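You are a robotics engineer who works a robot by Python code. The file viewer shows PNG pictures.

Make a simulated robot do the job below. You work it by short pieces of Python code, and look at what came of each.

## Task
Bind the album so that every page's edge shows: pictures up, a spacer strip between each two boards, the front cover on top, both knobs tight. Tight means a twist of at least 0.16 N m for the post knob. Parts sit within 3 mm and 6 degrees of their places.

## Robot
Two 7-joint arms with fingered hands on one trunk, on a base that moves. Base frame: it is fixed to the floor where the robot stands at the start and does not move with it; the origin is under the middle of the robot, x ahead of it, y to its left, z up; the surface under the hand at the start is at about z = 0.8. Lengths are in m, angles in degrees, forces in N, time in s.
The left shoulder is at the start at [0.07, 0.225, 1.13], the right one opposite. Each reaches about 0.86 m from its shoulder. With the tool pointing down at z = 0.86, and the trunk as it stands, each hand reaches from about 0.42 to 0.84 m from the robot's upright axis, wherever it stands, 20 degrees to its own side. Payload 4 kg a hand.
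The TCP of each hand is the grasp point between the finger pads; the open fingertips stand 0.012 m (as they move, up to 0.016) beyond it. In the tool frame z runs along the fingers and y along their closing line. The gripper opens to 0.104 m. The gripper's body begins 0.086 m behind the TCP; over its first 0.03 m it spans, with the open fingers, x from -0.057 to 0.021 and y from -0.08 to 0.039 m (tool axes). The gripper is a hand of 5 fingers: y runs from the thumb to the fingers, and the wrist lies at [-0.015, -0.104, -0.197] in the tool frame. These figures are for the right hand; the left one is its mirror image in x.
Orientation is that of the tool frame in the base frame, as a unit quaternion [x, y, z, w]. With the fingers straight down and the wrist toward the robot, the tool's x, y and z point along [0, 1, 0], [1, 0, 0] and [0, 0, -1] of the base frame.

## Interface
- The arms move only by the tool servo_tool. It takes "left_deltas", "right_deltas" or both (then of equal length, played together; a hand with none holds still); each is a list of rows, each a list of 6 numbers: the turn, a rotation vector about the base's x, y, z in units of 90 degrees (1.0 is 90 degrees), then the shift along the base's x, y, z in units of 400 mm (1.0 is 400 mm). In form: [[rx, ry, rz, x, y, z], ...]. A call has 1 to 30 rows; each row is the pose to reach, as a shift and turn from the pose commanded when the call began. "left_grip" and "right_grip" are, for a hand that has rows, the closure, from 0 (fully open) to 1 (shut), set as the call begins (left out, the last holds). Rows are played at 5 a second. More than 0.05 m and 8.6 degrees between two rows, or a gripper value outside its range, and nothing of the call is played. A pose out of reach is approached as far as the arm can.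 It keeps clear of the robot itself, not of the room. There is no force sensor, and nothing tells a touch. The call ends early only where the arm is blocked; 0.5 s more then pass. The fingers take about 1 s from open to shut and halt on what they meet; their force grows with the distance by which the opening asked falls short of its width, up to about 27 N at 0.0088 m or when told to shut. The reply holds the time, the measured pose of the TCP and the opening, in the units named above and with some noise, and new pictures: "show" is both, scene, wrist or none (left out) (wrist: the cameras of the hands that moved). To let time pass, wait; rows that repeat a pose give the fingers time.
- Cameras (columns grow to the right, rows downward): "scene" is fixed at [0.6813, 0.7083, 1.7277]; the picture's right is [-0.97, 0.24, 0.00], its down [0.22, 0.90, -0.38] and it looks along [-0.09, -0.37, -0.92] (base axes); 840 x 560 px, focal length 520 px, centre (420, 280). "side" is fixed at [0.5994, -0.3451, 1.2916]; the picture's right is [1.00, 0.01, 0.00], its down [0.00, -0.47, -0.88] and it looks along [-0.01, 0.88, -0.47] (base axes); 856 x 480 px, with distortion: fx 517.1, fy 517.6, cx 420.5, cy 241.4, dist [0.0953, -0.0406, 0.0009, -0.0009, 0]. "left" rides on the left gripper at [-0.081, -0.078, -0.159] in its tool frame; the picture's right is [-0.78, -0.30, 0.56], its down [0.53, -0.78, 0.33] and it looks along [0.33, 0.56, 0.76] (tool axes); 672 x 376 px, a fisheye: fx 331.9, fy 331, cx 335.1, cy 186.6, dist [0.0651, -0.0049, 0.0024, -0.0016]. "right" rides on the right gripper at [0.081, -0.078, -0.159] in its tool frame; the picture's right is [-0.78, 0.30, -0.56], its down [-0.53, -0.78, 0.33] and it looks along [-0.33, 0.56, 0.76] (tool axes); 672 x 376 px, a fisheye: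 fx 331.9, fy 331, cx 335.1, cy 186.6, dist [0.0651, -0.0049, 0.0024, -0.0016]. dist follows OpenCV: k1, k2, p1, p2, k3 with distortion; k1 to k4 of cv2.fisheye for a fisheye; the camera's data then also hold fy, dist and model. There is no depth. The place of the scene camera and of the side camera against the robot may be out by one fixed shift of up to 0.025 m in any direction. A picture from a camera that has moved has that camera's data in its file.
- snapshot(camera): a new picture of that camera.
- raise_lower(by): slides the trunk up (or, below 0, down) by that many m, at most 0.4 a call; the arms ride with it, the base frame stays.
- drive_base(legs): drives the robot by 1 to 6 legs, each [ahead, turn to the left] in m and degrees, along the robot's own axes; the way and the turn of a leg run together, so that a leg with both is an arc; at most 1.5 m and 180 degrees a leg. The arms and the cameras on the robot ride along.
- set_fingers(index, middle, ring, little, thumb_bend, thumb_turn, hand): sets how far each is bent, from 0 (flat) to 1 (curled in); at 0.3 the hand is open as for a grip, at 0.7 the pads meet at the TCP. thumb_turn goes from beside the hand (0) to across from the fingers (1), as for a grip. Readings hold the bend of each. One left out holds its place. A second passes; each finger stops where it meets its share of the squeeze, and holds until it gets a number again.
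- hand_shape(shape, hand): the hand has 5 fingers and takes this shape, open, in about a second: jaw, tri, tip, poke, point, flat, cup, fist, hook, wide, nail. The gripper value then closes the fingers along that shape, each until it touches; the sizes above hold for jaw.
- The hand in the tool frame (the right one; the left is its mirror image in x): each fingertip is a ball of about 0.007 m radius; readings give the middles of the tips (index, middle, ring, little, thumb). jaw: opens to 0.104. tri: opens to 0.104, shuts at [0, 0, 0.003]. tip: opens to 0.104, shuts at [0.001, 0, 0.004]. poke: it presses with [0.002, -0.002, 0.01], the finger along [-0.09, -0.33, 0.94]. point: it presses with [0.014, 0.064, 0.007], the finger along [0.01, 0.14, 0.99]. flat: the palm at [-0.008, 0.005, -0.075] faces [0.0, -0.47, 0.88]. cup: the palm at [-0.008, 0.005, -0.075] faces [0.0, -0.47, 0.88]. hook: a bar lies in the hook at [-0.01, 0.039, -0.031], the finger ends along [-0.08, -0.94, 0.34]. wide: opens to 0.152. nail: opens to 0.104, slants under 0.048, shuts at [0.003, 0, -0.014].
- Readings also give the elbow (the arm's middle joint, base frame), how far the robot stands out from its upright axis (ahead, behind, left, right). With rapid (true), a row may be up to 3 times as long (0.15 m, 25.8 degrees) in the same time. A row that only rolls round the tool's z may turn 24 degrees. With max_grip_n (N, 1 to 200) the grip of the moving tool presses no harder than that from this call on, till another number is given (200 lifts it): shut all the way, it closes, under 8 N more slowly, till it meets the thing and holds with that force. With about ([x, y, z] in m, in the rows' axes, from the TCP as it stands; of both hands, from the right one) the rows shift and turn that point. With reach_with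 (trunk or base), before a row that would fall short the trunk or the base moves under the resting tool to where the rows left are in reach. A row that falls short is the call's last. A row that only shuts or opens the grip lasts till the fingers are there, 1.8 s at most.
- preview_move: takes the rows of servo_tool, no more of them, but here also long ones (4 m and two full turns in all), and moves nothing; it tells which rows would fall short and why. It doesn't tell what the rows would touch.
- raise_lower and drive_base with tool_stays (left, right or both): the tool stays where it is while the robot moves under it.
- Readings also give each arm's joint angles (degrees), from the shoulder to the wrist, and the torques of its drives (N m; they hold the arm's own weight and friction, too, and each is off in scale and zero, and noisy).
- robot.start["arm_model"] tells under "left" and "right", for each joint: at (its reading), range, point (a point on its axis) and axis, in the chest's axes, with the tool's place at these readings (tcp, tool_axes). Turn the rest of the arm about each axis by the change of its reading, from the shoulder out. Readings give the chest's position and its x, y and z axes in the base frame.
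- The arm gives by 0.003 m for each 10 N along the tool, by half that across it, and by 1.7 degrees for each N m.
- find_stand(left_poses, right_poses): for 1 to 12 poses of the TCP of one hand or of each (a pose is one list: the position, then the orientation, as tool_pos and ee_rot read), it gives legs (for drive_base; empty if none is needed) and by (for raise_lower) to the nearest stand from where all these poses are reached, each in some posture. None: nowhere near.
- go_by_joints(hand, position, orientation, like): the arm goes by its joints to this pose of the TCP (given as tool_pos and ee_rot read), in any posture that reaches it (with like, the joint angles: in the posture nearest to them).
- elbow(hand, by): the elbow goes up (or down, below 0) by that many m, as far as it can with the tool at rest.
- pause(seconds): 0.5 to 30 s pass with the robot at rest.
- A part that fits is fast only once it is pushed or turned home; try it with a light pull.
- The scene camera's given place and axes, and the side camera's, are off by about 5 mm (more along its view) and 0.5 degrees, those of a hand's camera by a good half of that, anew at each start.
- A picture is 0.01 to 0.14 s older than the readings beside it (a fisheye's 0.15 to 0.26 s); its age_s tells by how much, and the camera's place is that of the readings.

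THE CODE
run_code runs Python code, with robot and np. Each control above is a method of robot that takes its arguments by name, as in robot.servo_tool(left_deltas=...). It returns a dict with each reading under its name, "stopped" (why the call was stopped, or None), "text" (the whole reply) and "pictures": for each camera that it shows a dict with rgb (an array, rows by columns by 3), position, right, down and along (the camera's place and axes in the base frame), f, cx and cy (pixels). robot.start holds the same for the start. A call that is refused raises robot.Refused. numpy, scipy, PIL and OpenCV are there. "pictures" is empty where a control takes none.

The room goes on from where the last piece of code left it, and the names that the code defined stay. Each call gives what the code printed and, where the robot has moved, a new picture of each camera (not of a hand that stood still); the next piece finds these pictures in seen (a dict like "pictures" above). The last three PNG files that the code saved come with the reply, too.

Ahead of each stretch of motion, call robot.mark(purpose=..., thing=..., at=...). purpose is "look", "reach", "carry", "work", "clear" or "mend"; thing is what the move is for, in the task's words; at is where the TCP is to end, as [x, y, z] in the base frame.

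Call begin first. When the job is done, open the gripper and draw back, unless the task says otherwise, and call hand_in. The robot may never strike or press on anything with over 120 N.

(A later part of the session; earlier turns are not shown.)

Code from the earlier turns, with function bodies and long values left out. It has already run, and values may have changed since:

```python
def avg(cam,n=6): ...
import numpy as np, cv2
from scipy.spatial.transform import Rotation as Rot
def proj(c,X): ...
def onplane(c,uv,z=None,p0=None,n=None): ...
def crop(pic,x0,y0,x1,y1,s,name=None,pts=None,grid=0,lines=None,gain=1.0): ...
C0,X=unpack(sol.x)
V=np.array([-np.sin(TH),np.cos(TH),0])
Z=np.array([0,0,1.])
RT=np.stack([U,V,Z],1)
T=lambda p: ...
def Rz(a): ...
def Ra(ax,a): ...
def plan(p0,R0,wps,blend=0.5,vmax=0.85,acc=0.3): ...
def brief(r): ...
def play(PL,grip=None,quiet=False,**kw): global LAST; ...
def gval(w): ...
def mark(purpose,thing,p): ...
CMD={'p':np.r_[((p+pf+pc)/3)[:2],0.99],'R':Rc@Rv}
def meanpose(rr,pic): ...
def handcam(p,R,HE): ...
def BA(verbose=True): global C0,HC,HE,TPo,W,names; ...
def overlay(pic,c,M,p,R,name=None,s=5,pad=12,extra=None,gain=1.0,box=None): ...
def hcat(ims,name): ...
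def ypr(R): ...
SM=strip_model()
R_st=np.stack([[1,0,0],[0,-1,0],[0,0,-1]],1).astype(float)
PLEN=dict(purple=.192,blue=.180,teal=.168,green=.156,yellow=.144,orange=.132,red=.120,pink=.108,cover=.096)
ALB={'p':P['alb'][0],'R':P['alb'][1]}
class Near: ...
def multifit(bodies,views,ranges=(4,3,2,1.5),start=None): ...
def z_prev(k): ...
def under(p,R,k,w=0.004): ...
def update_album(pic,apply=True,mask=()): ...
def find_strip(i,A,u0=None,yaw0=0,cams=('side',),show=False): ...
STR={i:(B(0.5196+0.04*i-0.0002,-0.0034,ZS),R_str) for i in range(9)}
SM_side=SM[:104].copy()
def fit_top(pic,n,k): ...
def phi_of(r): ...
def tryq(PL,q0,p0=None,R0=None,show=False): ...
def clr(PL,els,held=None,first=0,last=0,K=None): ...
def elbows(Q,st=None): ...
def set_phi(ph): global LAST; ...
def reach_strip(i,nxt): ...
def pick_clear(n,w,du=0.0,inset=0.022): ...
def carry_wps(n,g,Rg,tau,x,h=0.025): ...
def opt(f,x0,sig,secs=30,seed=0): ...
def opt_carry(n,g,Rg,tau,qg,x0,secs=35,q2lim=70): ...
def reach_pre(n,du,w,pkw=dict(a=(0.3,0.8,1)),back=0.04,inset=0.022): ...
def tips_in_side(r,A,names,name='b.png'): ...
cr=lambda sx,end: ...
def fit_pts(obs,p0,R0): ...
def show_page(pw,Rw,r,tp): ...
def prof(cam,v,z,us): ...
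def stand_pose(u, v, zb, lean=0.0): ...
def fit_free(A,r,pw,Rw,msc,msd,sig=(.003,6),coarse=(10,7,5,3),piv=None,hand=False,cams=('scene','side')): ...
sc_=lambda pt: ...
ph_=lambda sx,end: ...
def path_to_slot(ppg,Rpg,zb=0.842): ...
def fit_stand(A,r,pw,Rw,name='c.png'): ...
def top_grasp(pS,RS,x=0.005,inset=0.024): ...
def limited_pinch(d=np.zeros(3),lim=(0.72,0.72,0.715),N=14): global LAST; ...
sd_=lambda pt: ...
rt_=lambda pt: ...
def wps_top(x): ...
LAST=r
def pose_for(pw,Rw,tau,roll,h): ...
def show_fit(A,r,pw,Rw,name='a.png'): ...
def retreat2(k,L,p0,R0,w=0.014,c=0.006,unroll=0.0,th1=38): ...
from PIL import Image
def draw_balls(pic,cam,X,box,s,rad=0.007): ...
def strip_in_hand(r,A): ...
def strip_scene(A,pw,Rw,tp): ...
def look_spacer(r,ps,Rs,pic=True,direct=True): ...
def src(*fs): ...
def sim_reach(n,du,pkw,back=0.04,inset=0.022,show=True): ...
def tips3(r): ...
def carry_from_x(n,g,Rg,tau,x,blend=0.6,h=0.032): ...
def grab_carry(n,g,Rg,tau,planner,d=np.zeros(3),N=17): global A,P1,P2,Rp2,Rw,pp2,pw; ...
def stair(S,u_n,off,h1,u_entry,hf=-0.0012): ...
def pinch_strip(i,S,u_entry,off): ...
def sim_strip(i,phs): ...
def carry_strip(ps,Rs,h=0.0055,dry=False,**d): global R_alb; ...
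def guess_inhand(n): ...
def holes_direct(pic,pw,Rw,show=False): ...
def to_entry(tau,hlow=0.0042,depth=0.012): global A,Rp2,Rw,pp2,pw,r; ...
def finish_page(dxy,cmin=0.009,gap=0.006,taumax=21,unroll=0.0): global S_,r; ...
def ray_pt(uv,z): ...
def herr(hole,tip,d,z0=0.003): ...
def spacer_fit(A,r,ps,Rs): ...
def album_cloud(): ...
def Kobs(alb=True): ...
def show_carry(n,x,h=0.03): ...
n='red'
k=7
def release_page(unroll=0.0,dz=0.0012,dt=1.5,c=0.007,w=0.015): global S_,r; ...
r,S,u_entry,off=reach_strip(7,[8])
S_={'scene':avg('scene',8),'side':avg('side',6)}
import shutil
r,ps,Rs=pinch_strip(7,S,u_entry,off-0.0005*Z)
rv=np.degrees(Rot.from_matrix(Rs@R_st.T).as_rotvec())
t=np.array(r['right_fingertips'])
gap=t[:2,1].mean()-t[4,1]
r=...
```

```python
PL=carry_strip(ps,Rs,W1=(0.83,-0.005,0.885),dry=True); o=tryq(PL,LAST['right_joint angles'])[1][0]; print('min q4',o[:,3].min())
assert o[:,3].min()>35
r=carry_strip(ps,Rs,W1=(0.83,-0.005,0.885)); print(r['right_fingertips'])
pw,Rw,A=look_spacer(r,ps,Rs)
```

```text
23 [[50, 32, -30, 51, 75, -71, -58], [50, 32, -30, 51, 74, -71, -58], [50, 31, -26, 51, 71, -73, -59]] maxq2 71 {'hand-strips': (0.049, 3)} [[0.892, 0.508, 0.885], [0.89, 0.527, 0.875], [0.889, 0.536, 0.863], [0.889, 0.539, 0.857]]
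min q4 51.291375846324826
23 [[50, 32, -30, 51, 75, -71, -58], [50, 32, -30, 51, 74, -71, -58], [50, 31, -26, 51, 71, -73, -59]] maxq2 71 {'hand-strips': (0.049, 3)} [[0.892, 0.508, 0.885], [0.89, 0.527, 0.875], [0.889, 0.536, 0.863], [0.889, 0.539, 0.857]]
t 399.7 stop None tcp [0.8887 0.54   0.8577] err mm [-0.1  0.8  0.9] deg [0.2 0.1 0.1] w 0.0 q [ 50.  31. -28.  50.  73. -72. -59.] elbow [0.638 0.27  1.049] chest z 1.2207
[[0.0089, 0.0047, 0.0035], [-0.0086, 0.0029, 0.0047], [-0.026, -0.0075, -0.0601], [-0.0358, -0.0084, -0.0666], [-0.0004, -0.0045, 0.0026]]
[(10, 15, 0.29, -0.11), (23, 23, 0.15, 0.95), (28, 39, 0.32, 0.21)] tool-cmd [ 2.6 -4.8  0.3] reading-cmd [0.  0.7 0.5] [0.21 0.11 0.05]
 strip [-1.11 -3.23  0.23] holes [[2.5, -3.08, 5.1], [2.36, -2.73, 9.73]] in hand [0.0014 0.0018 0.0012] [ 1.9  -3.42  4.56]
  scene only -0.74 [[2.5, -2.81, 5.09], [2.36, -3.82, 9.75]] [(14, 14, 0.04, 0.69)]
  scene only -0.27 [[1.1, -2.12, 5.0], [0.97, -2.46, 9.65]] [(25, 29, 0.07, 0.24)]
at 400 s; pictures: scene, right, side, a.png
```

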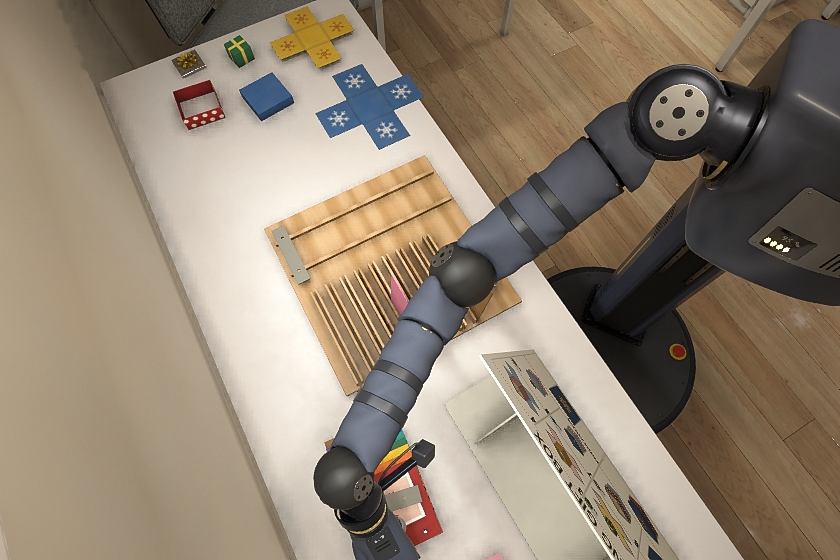

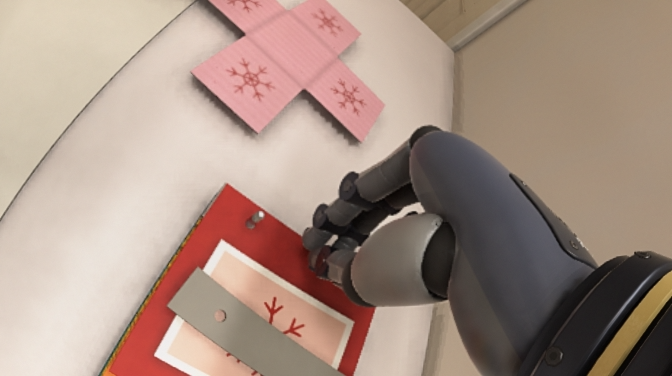

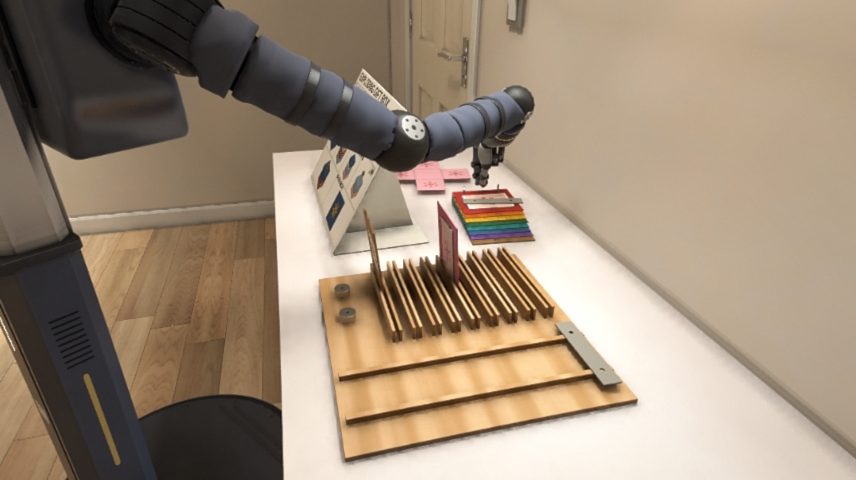

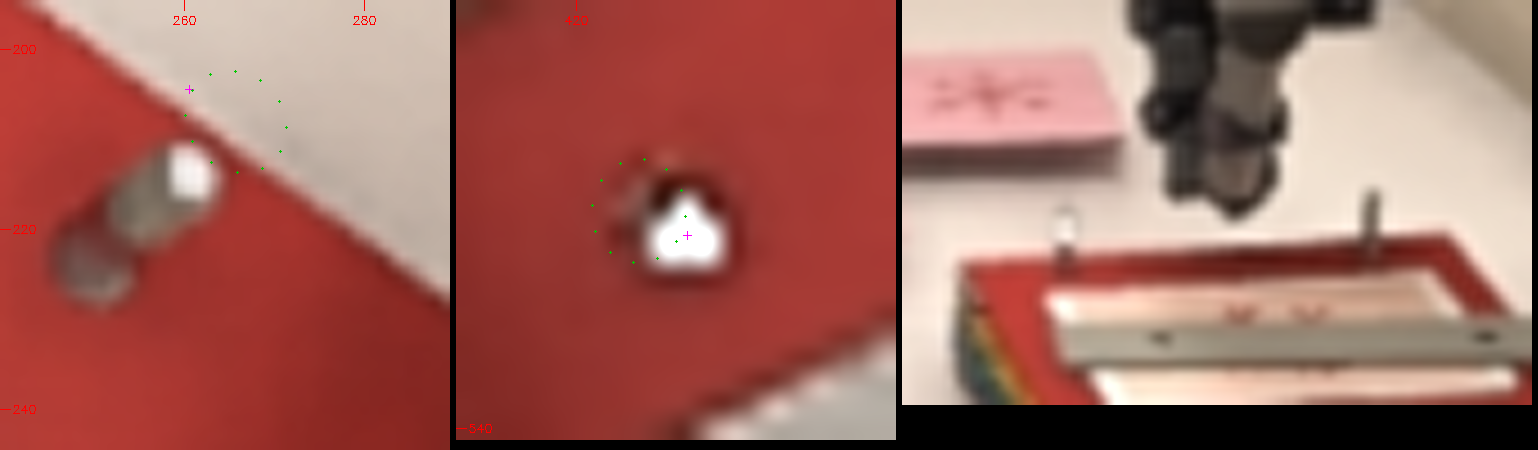

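```python
A={c:avg(c,8) for c in ['scene','side','right']}; tp=meanpose(r,A['right']); hc=handcam(*tp,HE)
zs=z_prev(8)+0.0025+0.0023
Xh=onplane(hc,np.array([[221.,316],[198,268],[168,306]]),z=zs); print(T(Xh))
Xs=onplane(C0['side'],np.array([[446+(1160-902)/9,167+338/9],[446+(1485-902)/9,167+336/9]]),z=zs); print(T(Xs))
d=Xh[1]-Xh[2]; yaw=np.degrees(np.arctan2(T(d)[1],T(d)[0]))-90; print('yaw',yaw)
Rs_w=Rz(yaw)@RT@np.diag([-1.,-1,1]); p_=Xh[0]-Rs_w@np.array([0.04,0,0]); print(T(p_))
hcat([overlay(A['right'],hc,SM,p_,Rs_w,s=4,box=(150,170,400,376)),overlay(A['scene'],C0['scene'],SM,p_,Rs_w,s=7,box=(340,450,450,560))],'a.png')
Image.fromarray(overlay(A['side'],C0['side'],SM,p_,Rs_w,s=12,box=(440,170,545,230))).save('b.png')
```

```text
[[0.8531 0.4861 0.8377]
 [0.8317 0.5034 0.8377]
 [0.8264 0.4791 0.8377]]
[[0.8447 0.462  0.8377]
 [0.9206 0.4444 0.8377]]
yaw -12.368332004160607
[0.8921 0.4776 0.8377]
at 400 s; pictures: a.png, b.png
```

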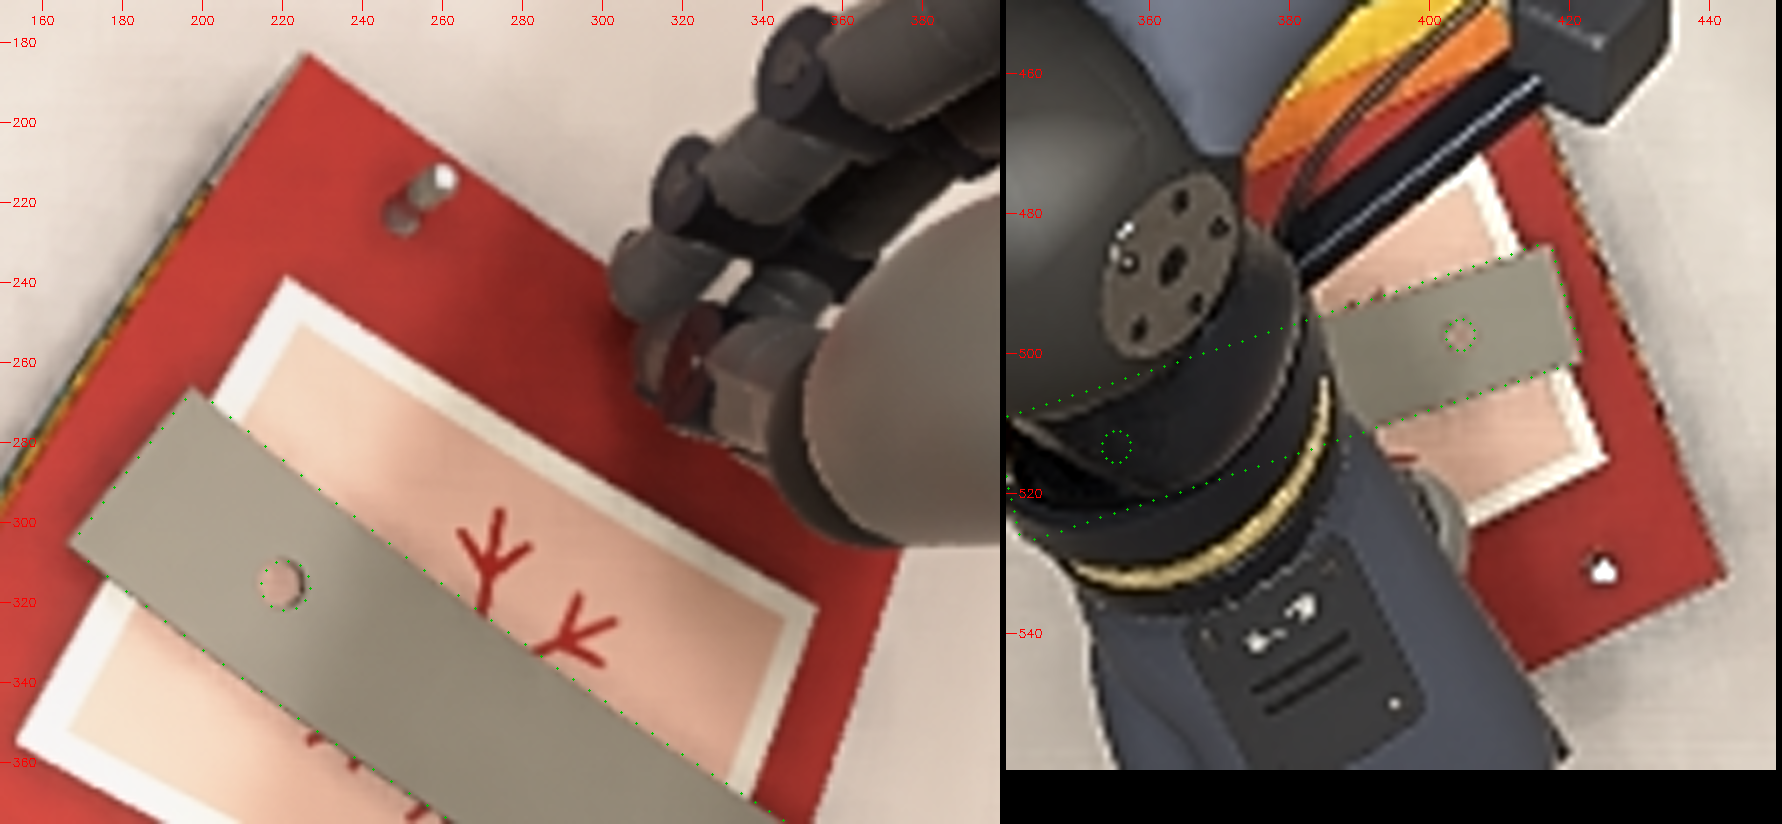

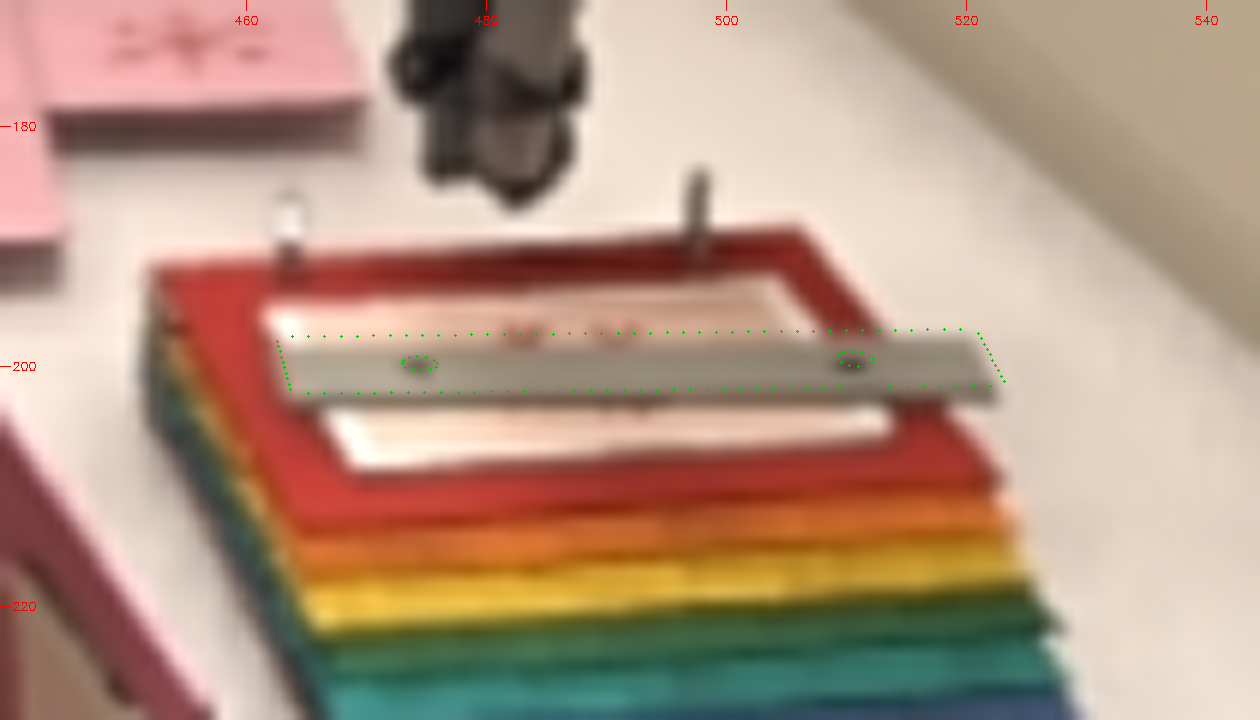

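```python
uv=proj(C0['scene'],[tp[0]])[0]
P,info=multifit({'part':(p_,Rs_w,[.003,.003,.002,.01,.01,3])},[(A['scene']['rgbf'],C0['scene'],SM[:116],'part',[[(300,440),(380,440),(392,505),(410,560),(300,560)]],0.25),(Near(A['side']['rgbf']),C0['side'],SM_side,'part',[],0.4)],ranges=(3,2,1.5))
pS,RS=P['part']; yawS=ypr(RS@(RT@np.diag([-1.,-1,1])).T)[2]; print(T(pS),yawS,info)
R_n=Rz(yawS)@RT@np.diag([-1.,1,-1]); print(ypr(R_n@CMD['R'].T))
p1=np.r_[pS[:2],0.880]-R_n@np.array([0.002,0,0])
PL=plan(CMD['p'],CMD['R'],[(CMD['p']+0.018*Z-0.01*V,CMD['R'],0.5),(p1,R_n,0.6)],blend=0.5); o=tryq(PL,LAST['right_joint angles'])[1][0]; print(len(PL),np.round(o[-1]),{k_:v for k_,v in clr(PL,elbows(o),None,0,0,Kobs()).items() if v[0]<0.05})
mark('mend','spacer strip',np.r_[pS[:2],0.843])
r=play(PL)
r=robot.hand_shape(shape='nail',hand='right'); LAST=r; brief(r); print(r['right_fingertips'],r['right_bend'])
p2=p1-0.020*Z
r=play(plan(p1,R_n,[(p2,R_n,0.15)])+[(p2,R_n)]*2,grip=gval(0.036),max_grip_n=200); print(r['right_fingertips'],r['right_bend'])
A={c:avg(c,6) for c in ['scene','side','right']}; tp=meanpose(r,A['right']); hc=handcam(*tp,HE); Xb=tp[0]+np.array(r['right_fingertips'])[[0,4]]@tp[1].T; print(T(Xb))
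hcat([draw_balls(A['right'],hc,Xb,(200,160,400,360),4),draw_balls(A['side'],C0['side'],Xb,(450,150,540,220),10)],'a.png')
```

```text
[0.8923 0.4779 0.8356] -12.35 [(49, 52, 0.1, 0.1), (93, 99, 0.13, -0.01)]
[ -0.78   0.11 -11.18]
5 [ 43.  41. -24.  64.  71. -71. -45.] {'hand-posts': (0.024, 1), 'arm-stand': (0.037, 0)}
t 401.1 stop None tcp [0.8938 0.4789 0.88  ] err mm [-0.4  1.3  0. ] deg [0.  0.1 0. ] w 0.0 q [ 43.  42. -26.  65.  73. -70. -44.] elbow [0.629 0.2   1.048] chest z 1.2196
t 402.0 stop None tcp [0.8938 0.4791 0.8799] err mm [-0.5  1.6 -0.1] deg [0.  0.1 0. ] w 0.0982 q [ 44.  42. -26.  65.  73. -70. -44.] elbow [0.629 0.202 1.048] chest z 1.2196
[[0.001, 0.057, 0.0039], [-0.0092, -0.0061, -0.044], [-0.0245, -0.0072, -0.0566], [-0.0363, -0.0074, -0.0638], [0.0002, -0.0548, 0.0032]] [0.31, 0.92, 0.96, 0.97, 0.33, 0.97]
t 403.8 stop None tcp [0.8922 0.4772 0.8594] err mm [-2.  -0.3 -0.6] deg [0.1 0.2 0.1] w 0.0334 q [ 42.  41. -26.  63.  73. -68. -46.] elbow [0.625 0.205 1.042] chest z 1.2196
[[0.0023, 0.0212, -0.0141], [-0.0094, -0.0039, -0.0485], [-0.025, -0.0072, -0.0569], [-0.0365, -0.0081, -0.0633], [0.0024, -0.0246, -0.0161]] [0.71, 0.94, 0.96, 0.97, 0.47, 1.0]
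[[0.895  0.4986 0.8732]
 [0.8852 0.4539 0.8752]]
at 404 s; pictures: scene, right, side, a.png
```

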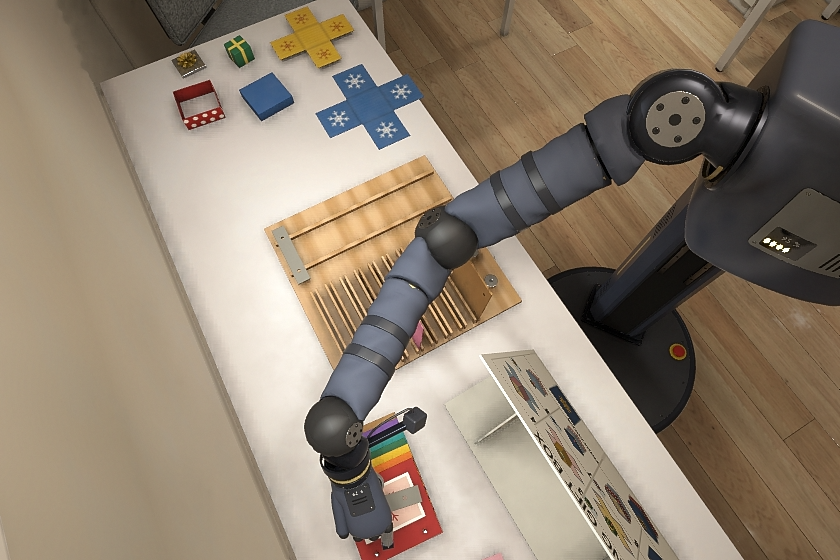

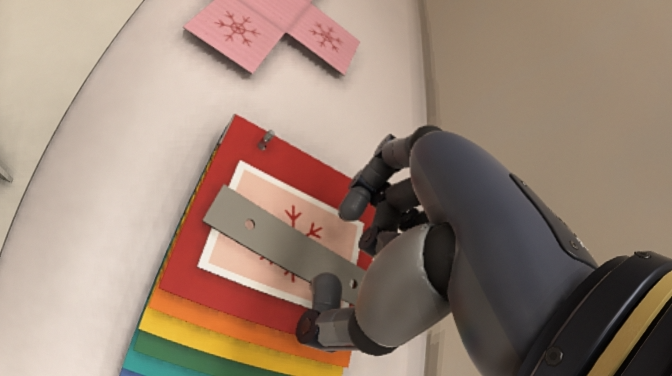

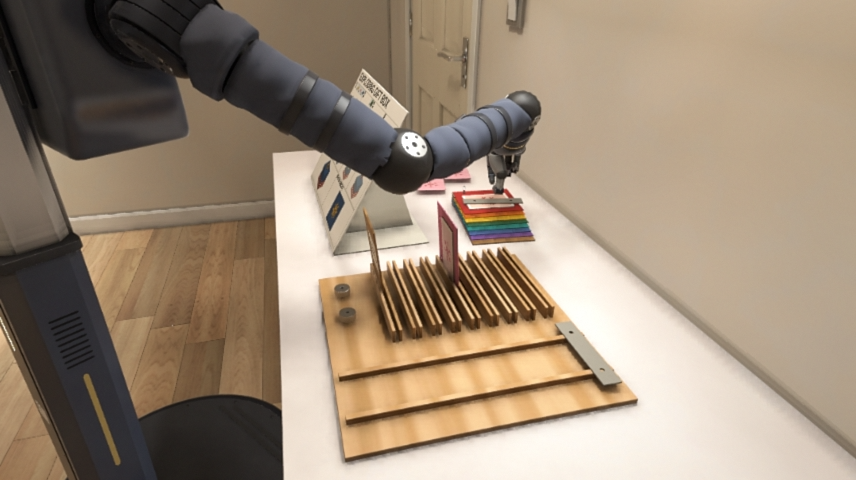

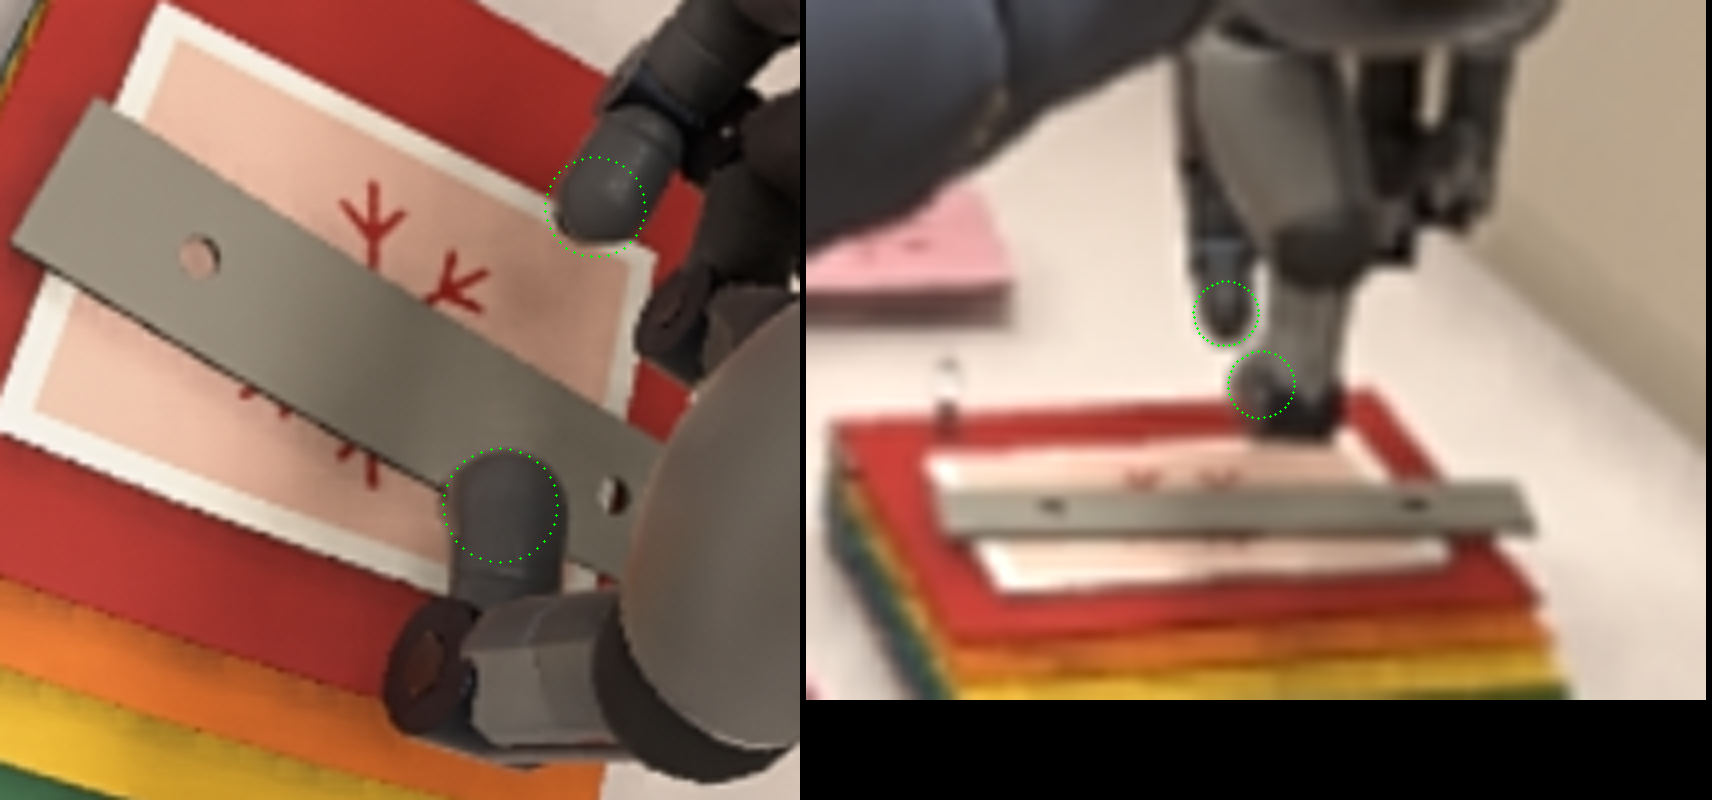

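```python
nail_mask=[[(335,225),(335,190),(370,130),(672,120),(672,376),(290,376),(290,300),(308,295),(306,268),(345,266),(358,250),(355,225)]]
P,info=multifit({'tool':(*tp,[.0012,.0012,.0003]+[.12]*3),'part':(pS,RS,[.003,.003,.003,.01,.01,3])},[(A['right']['rgbf'],'tool',SM,'part',nail_mask,0.4),(A['scene']['rgbf'],C0['scene'],SM[:116],'part',[[(300,440),(380,440),(392,505),(410,560),(300,560)]],0.25),(Near(A['side']['rgbf']),C0['side'],SM_side,'part',[],0.4)],ranges=(3,2,1.5))
print(T(P['part'][0]),ypr(P['part'][1]@RS.T),'tool-reading',T(P['tool'][0]-tp[0]),'tool-cmd',T(P['tool'][0]-CMD['p']),ypr(P['tool'][1]@CMD['R'].T),info)
P2_,info=multifit({'tool':(*tp,[.0012,.0012,.0003]+[.12]*3),'part':(pS,RS,[.003,.003,.003,.01,.01,3])},[(A['right']['rgbf'],'tool',SM,'part',nail_mask,0.4),(A['scene']['rgbf'],C0['scene'],SM[:116],'part',[[(300,440),(380,440),(392,505),(410,560),(300,560)]],0.25)],ranges=(3,2,1.5))
print(T(P2_['part'][0]),'tool-reading',T(P2_['tool'][0]-tp[0]),info)
rel=P2_['tool'][1].T@(P2_['part'][0]-P2_['tool'][0]); print('strip in tool',rel)
```

```text
[0.8922 0.4779 0.8357] [ 0.    0.   -0.03] tool-reading [ 0.0008 -0.0001  0.    ] tool-cmd [-0.0007 -0.0002 -0.0009] [0.11 0.15 0.22] [(72, 77, 0.13, -0.14), (47, 49, 0.09, 0.03), (90, 99, 0.13, 0.0)]
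[0.8923 0.4778 0.8353] tool-reading [ 0.0008 -0.0003  0.    ] [(72, 77, 0.12, -0.11), (47, 49, 0.07, 0.05)]
strip in tool [0.0013 0.0004 0.0238]
at 404 s; pictures: none, as the robot has not moved
```

```python
p3=CMD['p']+R_n@np.array([-0.001,0.0021,0.029])
r=play(plan(CMD['p'],R_n,[(p3,R_n,0.15)])+[(p3,R_n)]*2); print(r['right_fingertips'],r['right_bend']); print([k_ for k_ in r if 'torq' in k_], r[[k_ for k_ in r if 'torq' in k_ and 'right' in k_][0]])
A={c:avg(c,6) for c in ['scene','side','right']}; tp=meanpose(r,A['right']); hc=handcam(*tp,HE); Xb=tp[0]+np.array(r['right_fingertips'])[[0,4]]@tp[1].T; print(T(Xb),T(tp[0]-CMD['p']))
P2_,info=multifit({'tool':(*tp,[.0012,.0012,.0003]+[.12]*3),'part':(pS,RS,[.003,.003,.003,.01,.01,3])},[(A['right']['rgbf'],'tool',SM,'part',nail_mask,0.4),(A['scene']['rgbf'],C0['scene'],SM[:116],'part',[[(300,440),(380,440),(392,505),(410,560),(300,560)]],0.25)],ranges=(3,2,1.5))
print(T(P2_['part'][0]),'tool-reading',T(P2_['tool'][0]-tp[0]),info); rel=P2_['tool'][1].T@(P2_['part'][0]-P2_['tool'][0]); print('strip in tool',rel)
hcat([draw_balls(A['right'],hc,Xb,(200,160,400,360),4),draw_balls(A['side'],C0['side'],Xb,(460,165,530,215),14)],'a.png')
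```

```text
t 405.3 stop None tcp [0.8935 0.4796 0.8314] err mm [-2.2  0.2  0.4] deg [0.1 0.2 0.1] w 0.0359 q [ 41.  39. -26.  59.  73. -66. -50.] elbow [0.619 0.211 1.035] chest z 1.2196
[[0.0014, 0.0248, -0.0142], [-0.0092, -0.0036, -0.047], [-0.025, -0.0072, -0.0569], [-0.036, -0.0088, -0.062], [0.0008, -0.0261, -0.015]] [0.68, 0.93, 0.95, 0.96, 0.47, 1.0]
['left_joint torques', 'right_joint torques'] [11.93, 8.13, 5.78, 5.14, 0.58, 0.39, 0.0]
[[0.898  0.5038 0.8455]
 [0.8878 0.4539 0.8462]] [-0.0016 -0.0001  0.0002]
[0.8924 0.4778 0.8362] tool-reading [ 0.0009 -0.0003 -0.    ] [(66, 69, 0.09, 0.02), (50, 52, 0.08, 0.12)]
strip in tool [ 0.0023 -0.0016 -0.005 ]
at 405 s; pictures: scene, right, side, a.png
```

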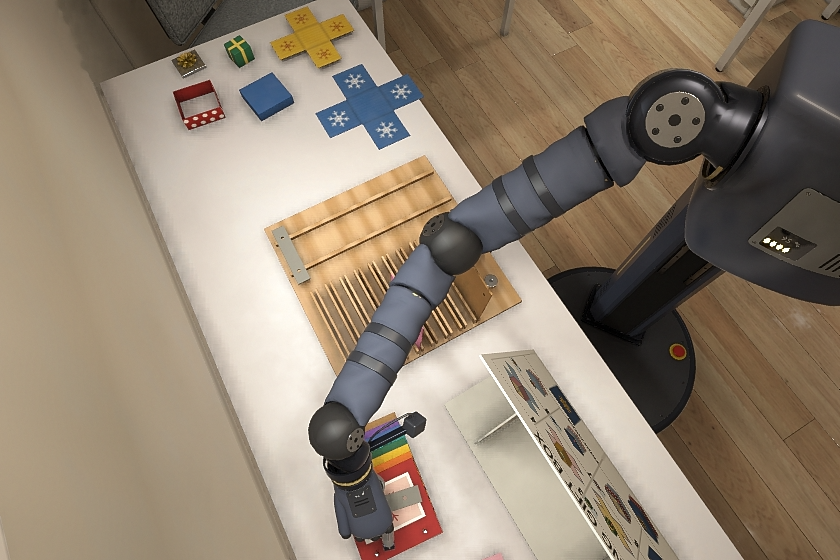

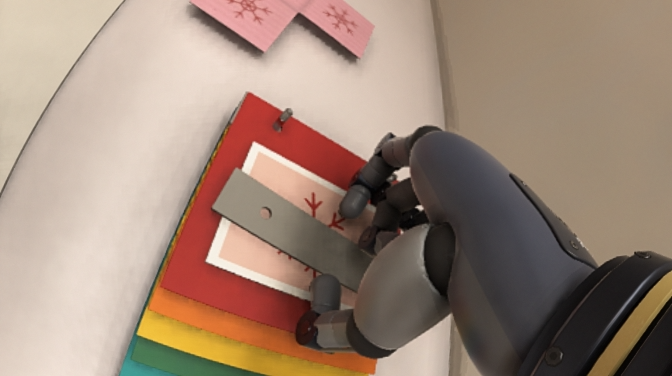

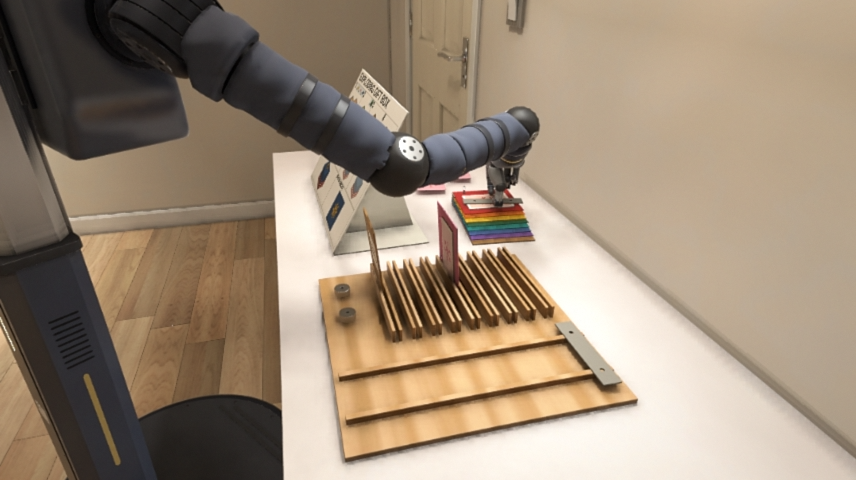

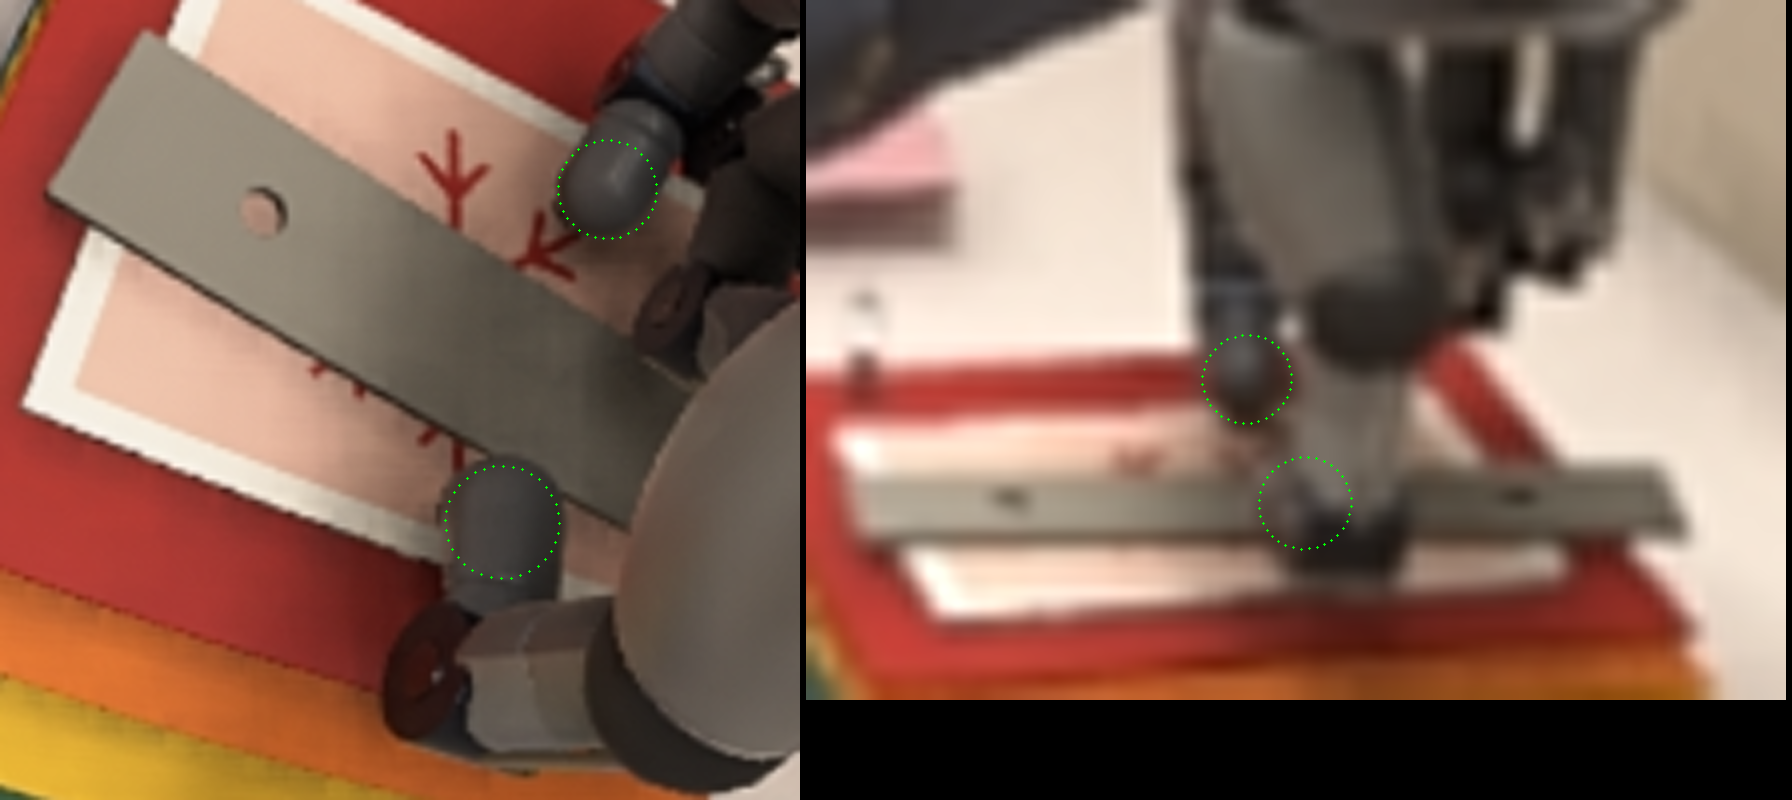

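```python
p4=CMD['p']+R_n@np.array([0.0005,-0.0009,0.0077]); p0=CMD['p'].copy()
r=play([(p0+(p4-p0)*s,R_n) for s in (0.35,0.65,0.87,1.0)]); print([r['right_fingertips'][j] for j in (0,4)],r['right_joint torques'])
r=play([(p4,R_n)]*3,grip=1.0,max_grip_n=5); print([r['right_fingertips'][j] for j in (0,4)],r['right_bend'],r['right_joint torques'])
A={c:avg(c,6) for c in ['scene','side','right']}; tp=meanpose(r,A['right']); hc=handcam(*tp,HE); Xb=tp[0]+np.array(r['right_fingertips'])[[0,4]]@tp[1].T; print(T(Xb),T(tp[0]-CMD['p']))
hcat([draw_balls(A['right'],hc,Xb,(200,140,400,340),4),draw_balls(A['side'],C0['side'],Xb,(460,165,530,215),14)],'a.png')
```

```text
t 406.6 stop None tcp [0.8945 0.4791 0.8259] err mm [-0.5  0.5  2.6] deg [0.1 0.1 0.1] w 0.0363 q [ 41.  38. -26.  58.  73. -65. -51.] elbow [0.621 0.213 1.034] chest z 1.2197
[[0.0017, 0.0249, -0.0144], [0.0008, -0.0261, -0.015]] [10.2, 7.68, 4.63, 4.05, 0.37, 0.25, -0.04]
t 407.8 stop None tcp [0.8944 0.4789 0.8261] err mm [-0.6  0.3  2.8] deg [0.1 0.1 0. ] w 0.0211 q [ 41.  38. -26.  58.  73. -65. -50.] elbow [0.621 0.213 1.034] chest z 1.2204
[[0.0032, 0.0169, -0.0135], [0.0022, -0.02, -0.015]] [0.72, 0.93, 0.95, 0.96, 0.5, 1.0] [9.97, 6.89, 3.94, 3.42, 0.29, 0.25, -0.12]
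[[0.8947 0.4962 0.8399]
 [0.8879 0.4599 0.8413]] [-0.0008  0.0005  0.0031]
at 408 s; pictures: scene, right, side, a.png
```

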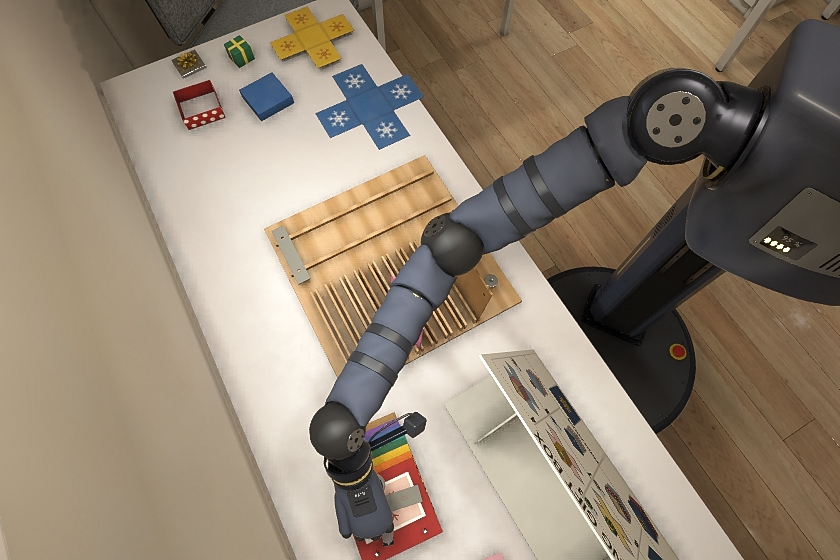

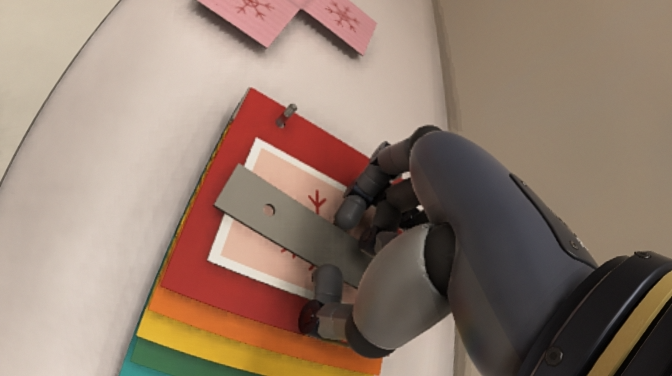

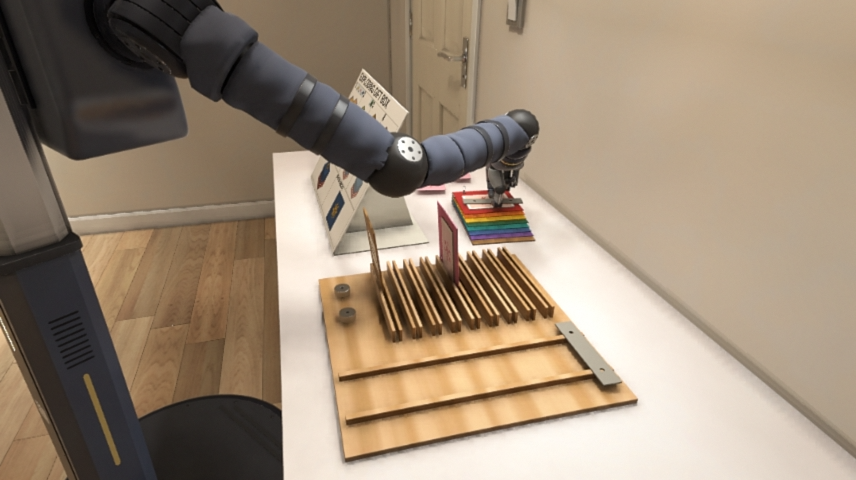

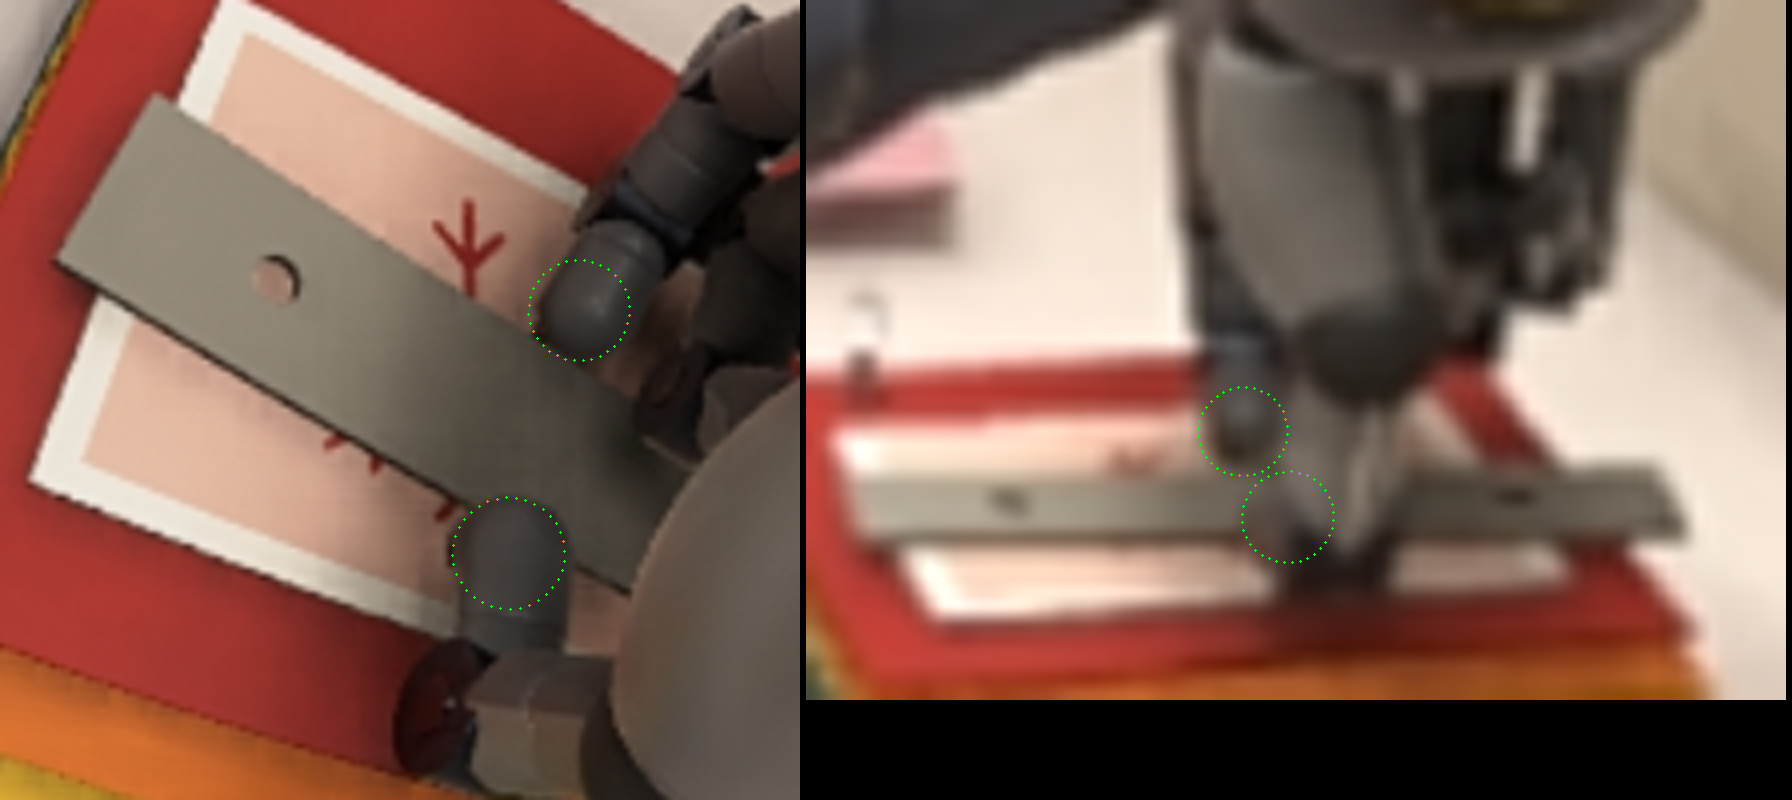

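```python
r=play([(p4+0.008*j*Z,R_n) for j in (1,2,3)]+[(p4+0.024*Z,R_n)]*2); print([r['right_fingertips'][j] for j in (0,4)],r['right_bend'])
A={c:avg(c,6) for c in ['scene','side','right']}; tp=meanpose(r,A['right']); hc=handcam(*tp,HE); Xb=tp[0]+np.array(r['right_fingertips'])[[0,4]]@tp[1].T; print(T(Xb),T(tp[0]-CMD['p']))
hcat([draw_balls(A['right'],hc,Xb,(200,140,400,340),4),draw_balls(A['side'],C0['side'],Xb,(460,165,530,215),14)],'a.png')
```

```text
t 408.9 stop None tcp [0.8951 0.4778 0.847 ] err mm [ 0.1 -0.8 -0.3] deg [0.  0.1 0. ] w 0.0214 q [ 42.  40. -26.  61.  73. -67. -48.] elbow [0.623 0.205 1.037] chest z 1.2191
[[0.0032, 0.0169, -0.0135], [0.0024, -0.0192, -0.0148]] [0.72, 1.0, 1.0, 1.0, 0.5, 1.0]
[[0.8952 0.4952 0.8609]
 [0.8883 0.4597 0.8622]] [-0.0003 -0.0006  0.0001]
at 409 s; pictures: scene, right, side, a.png
```

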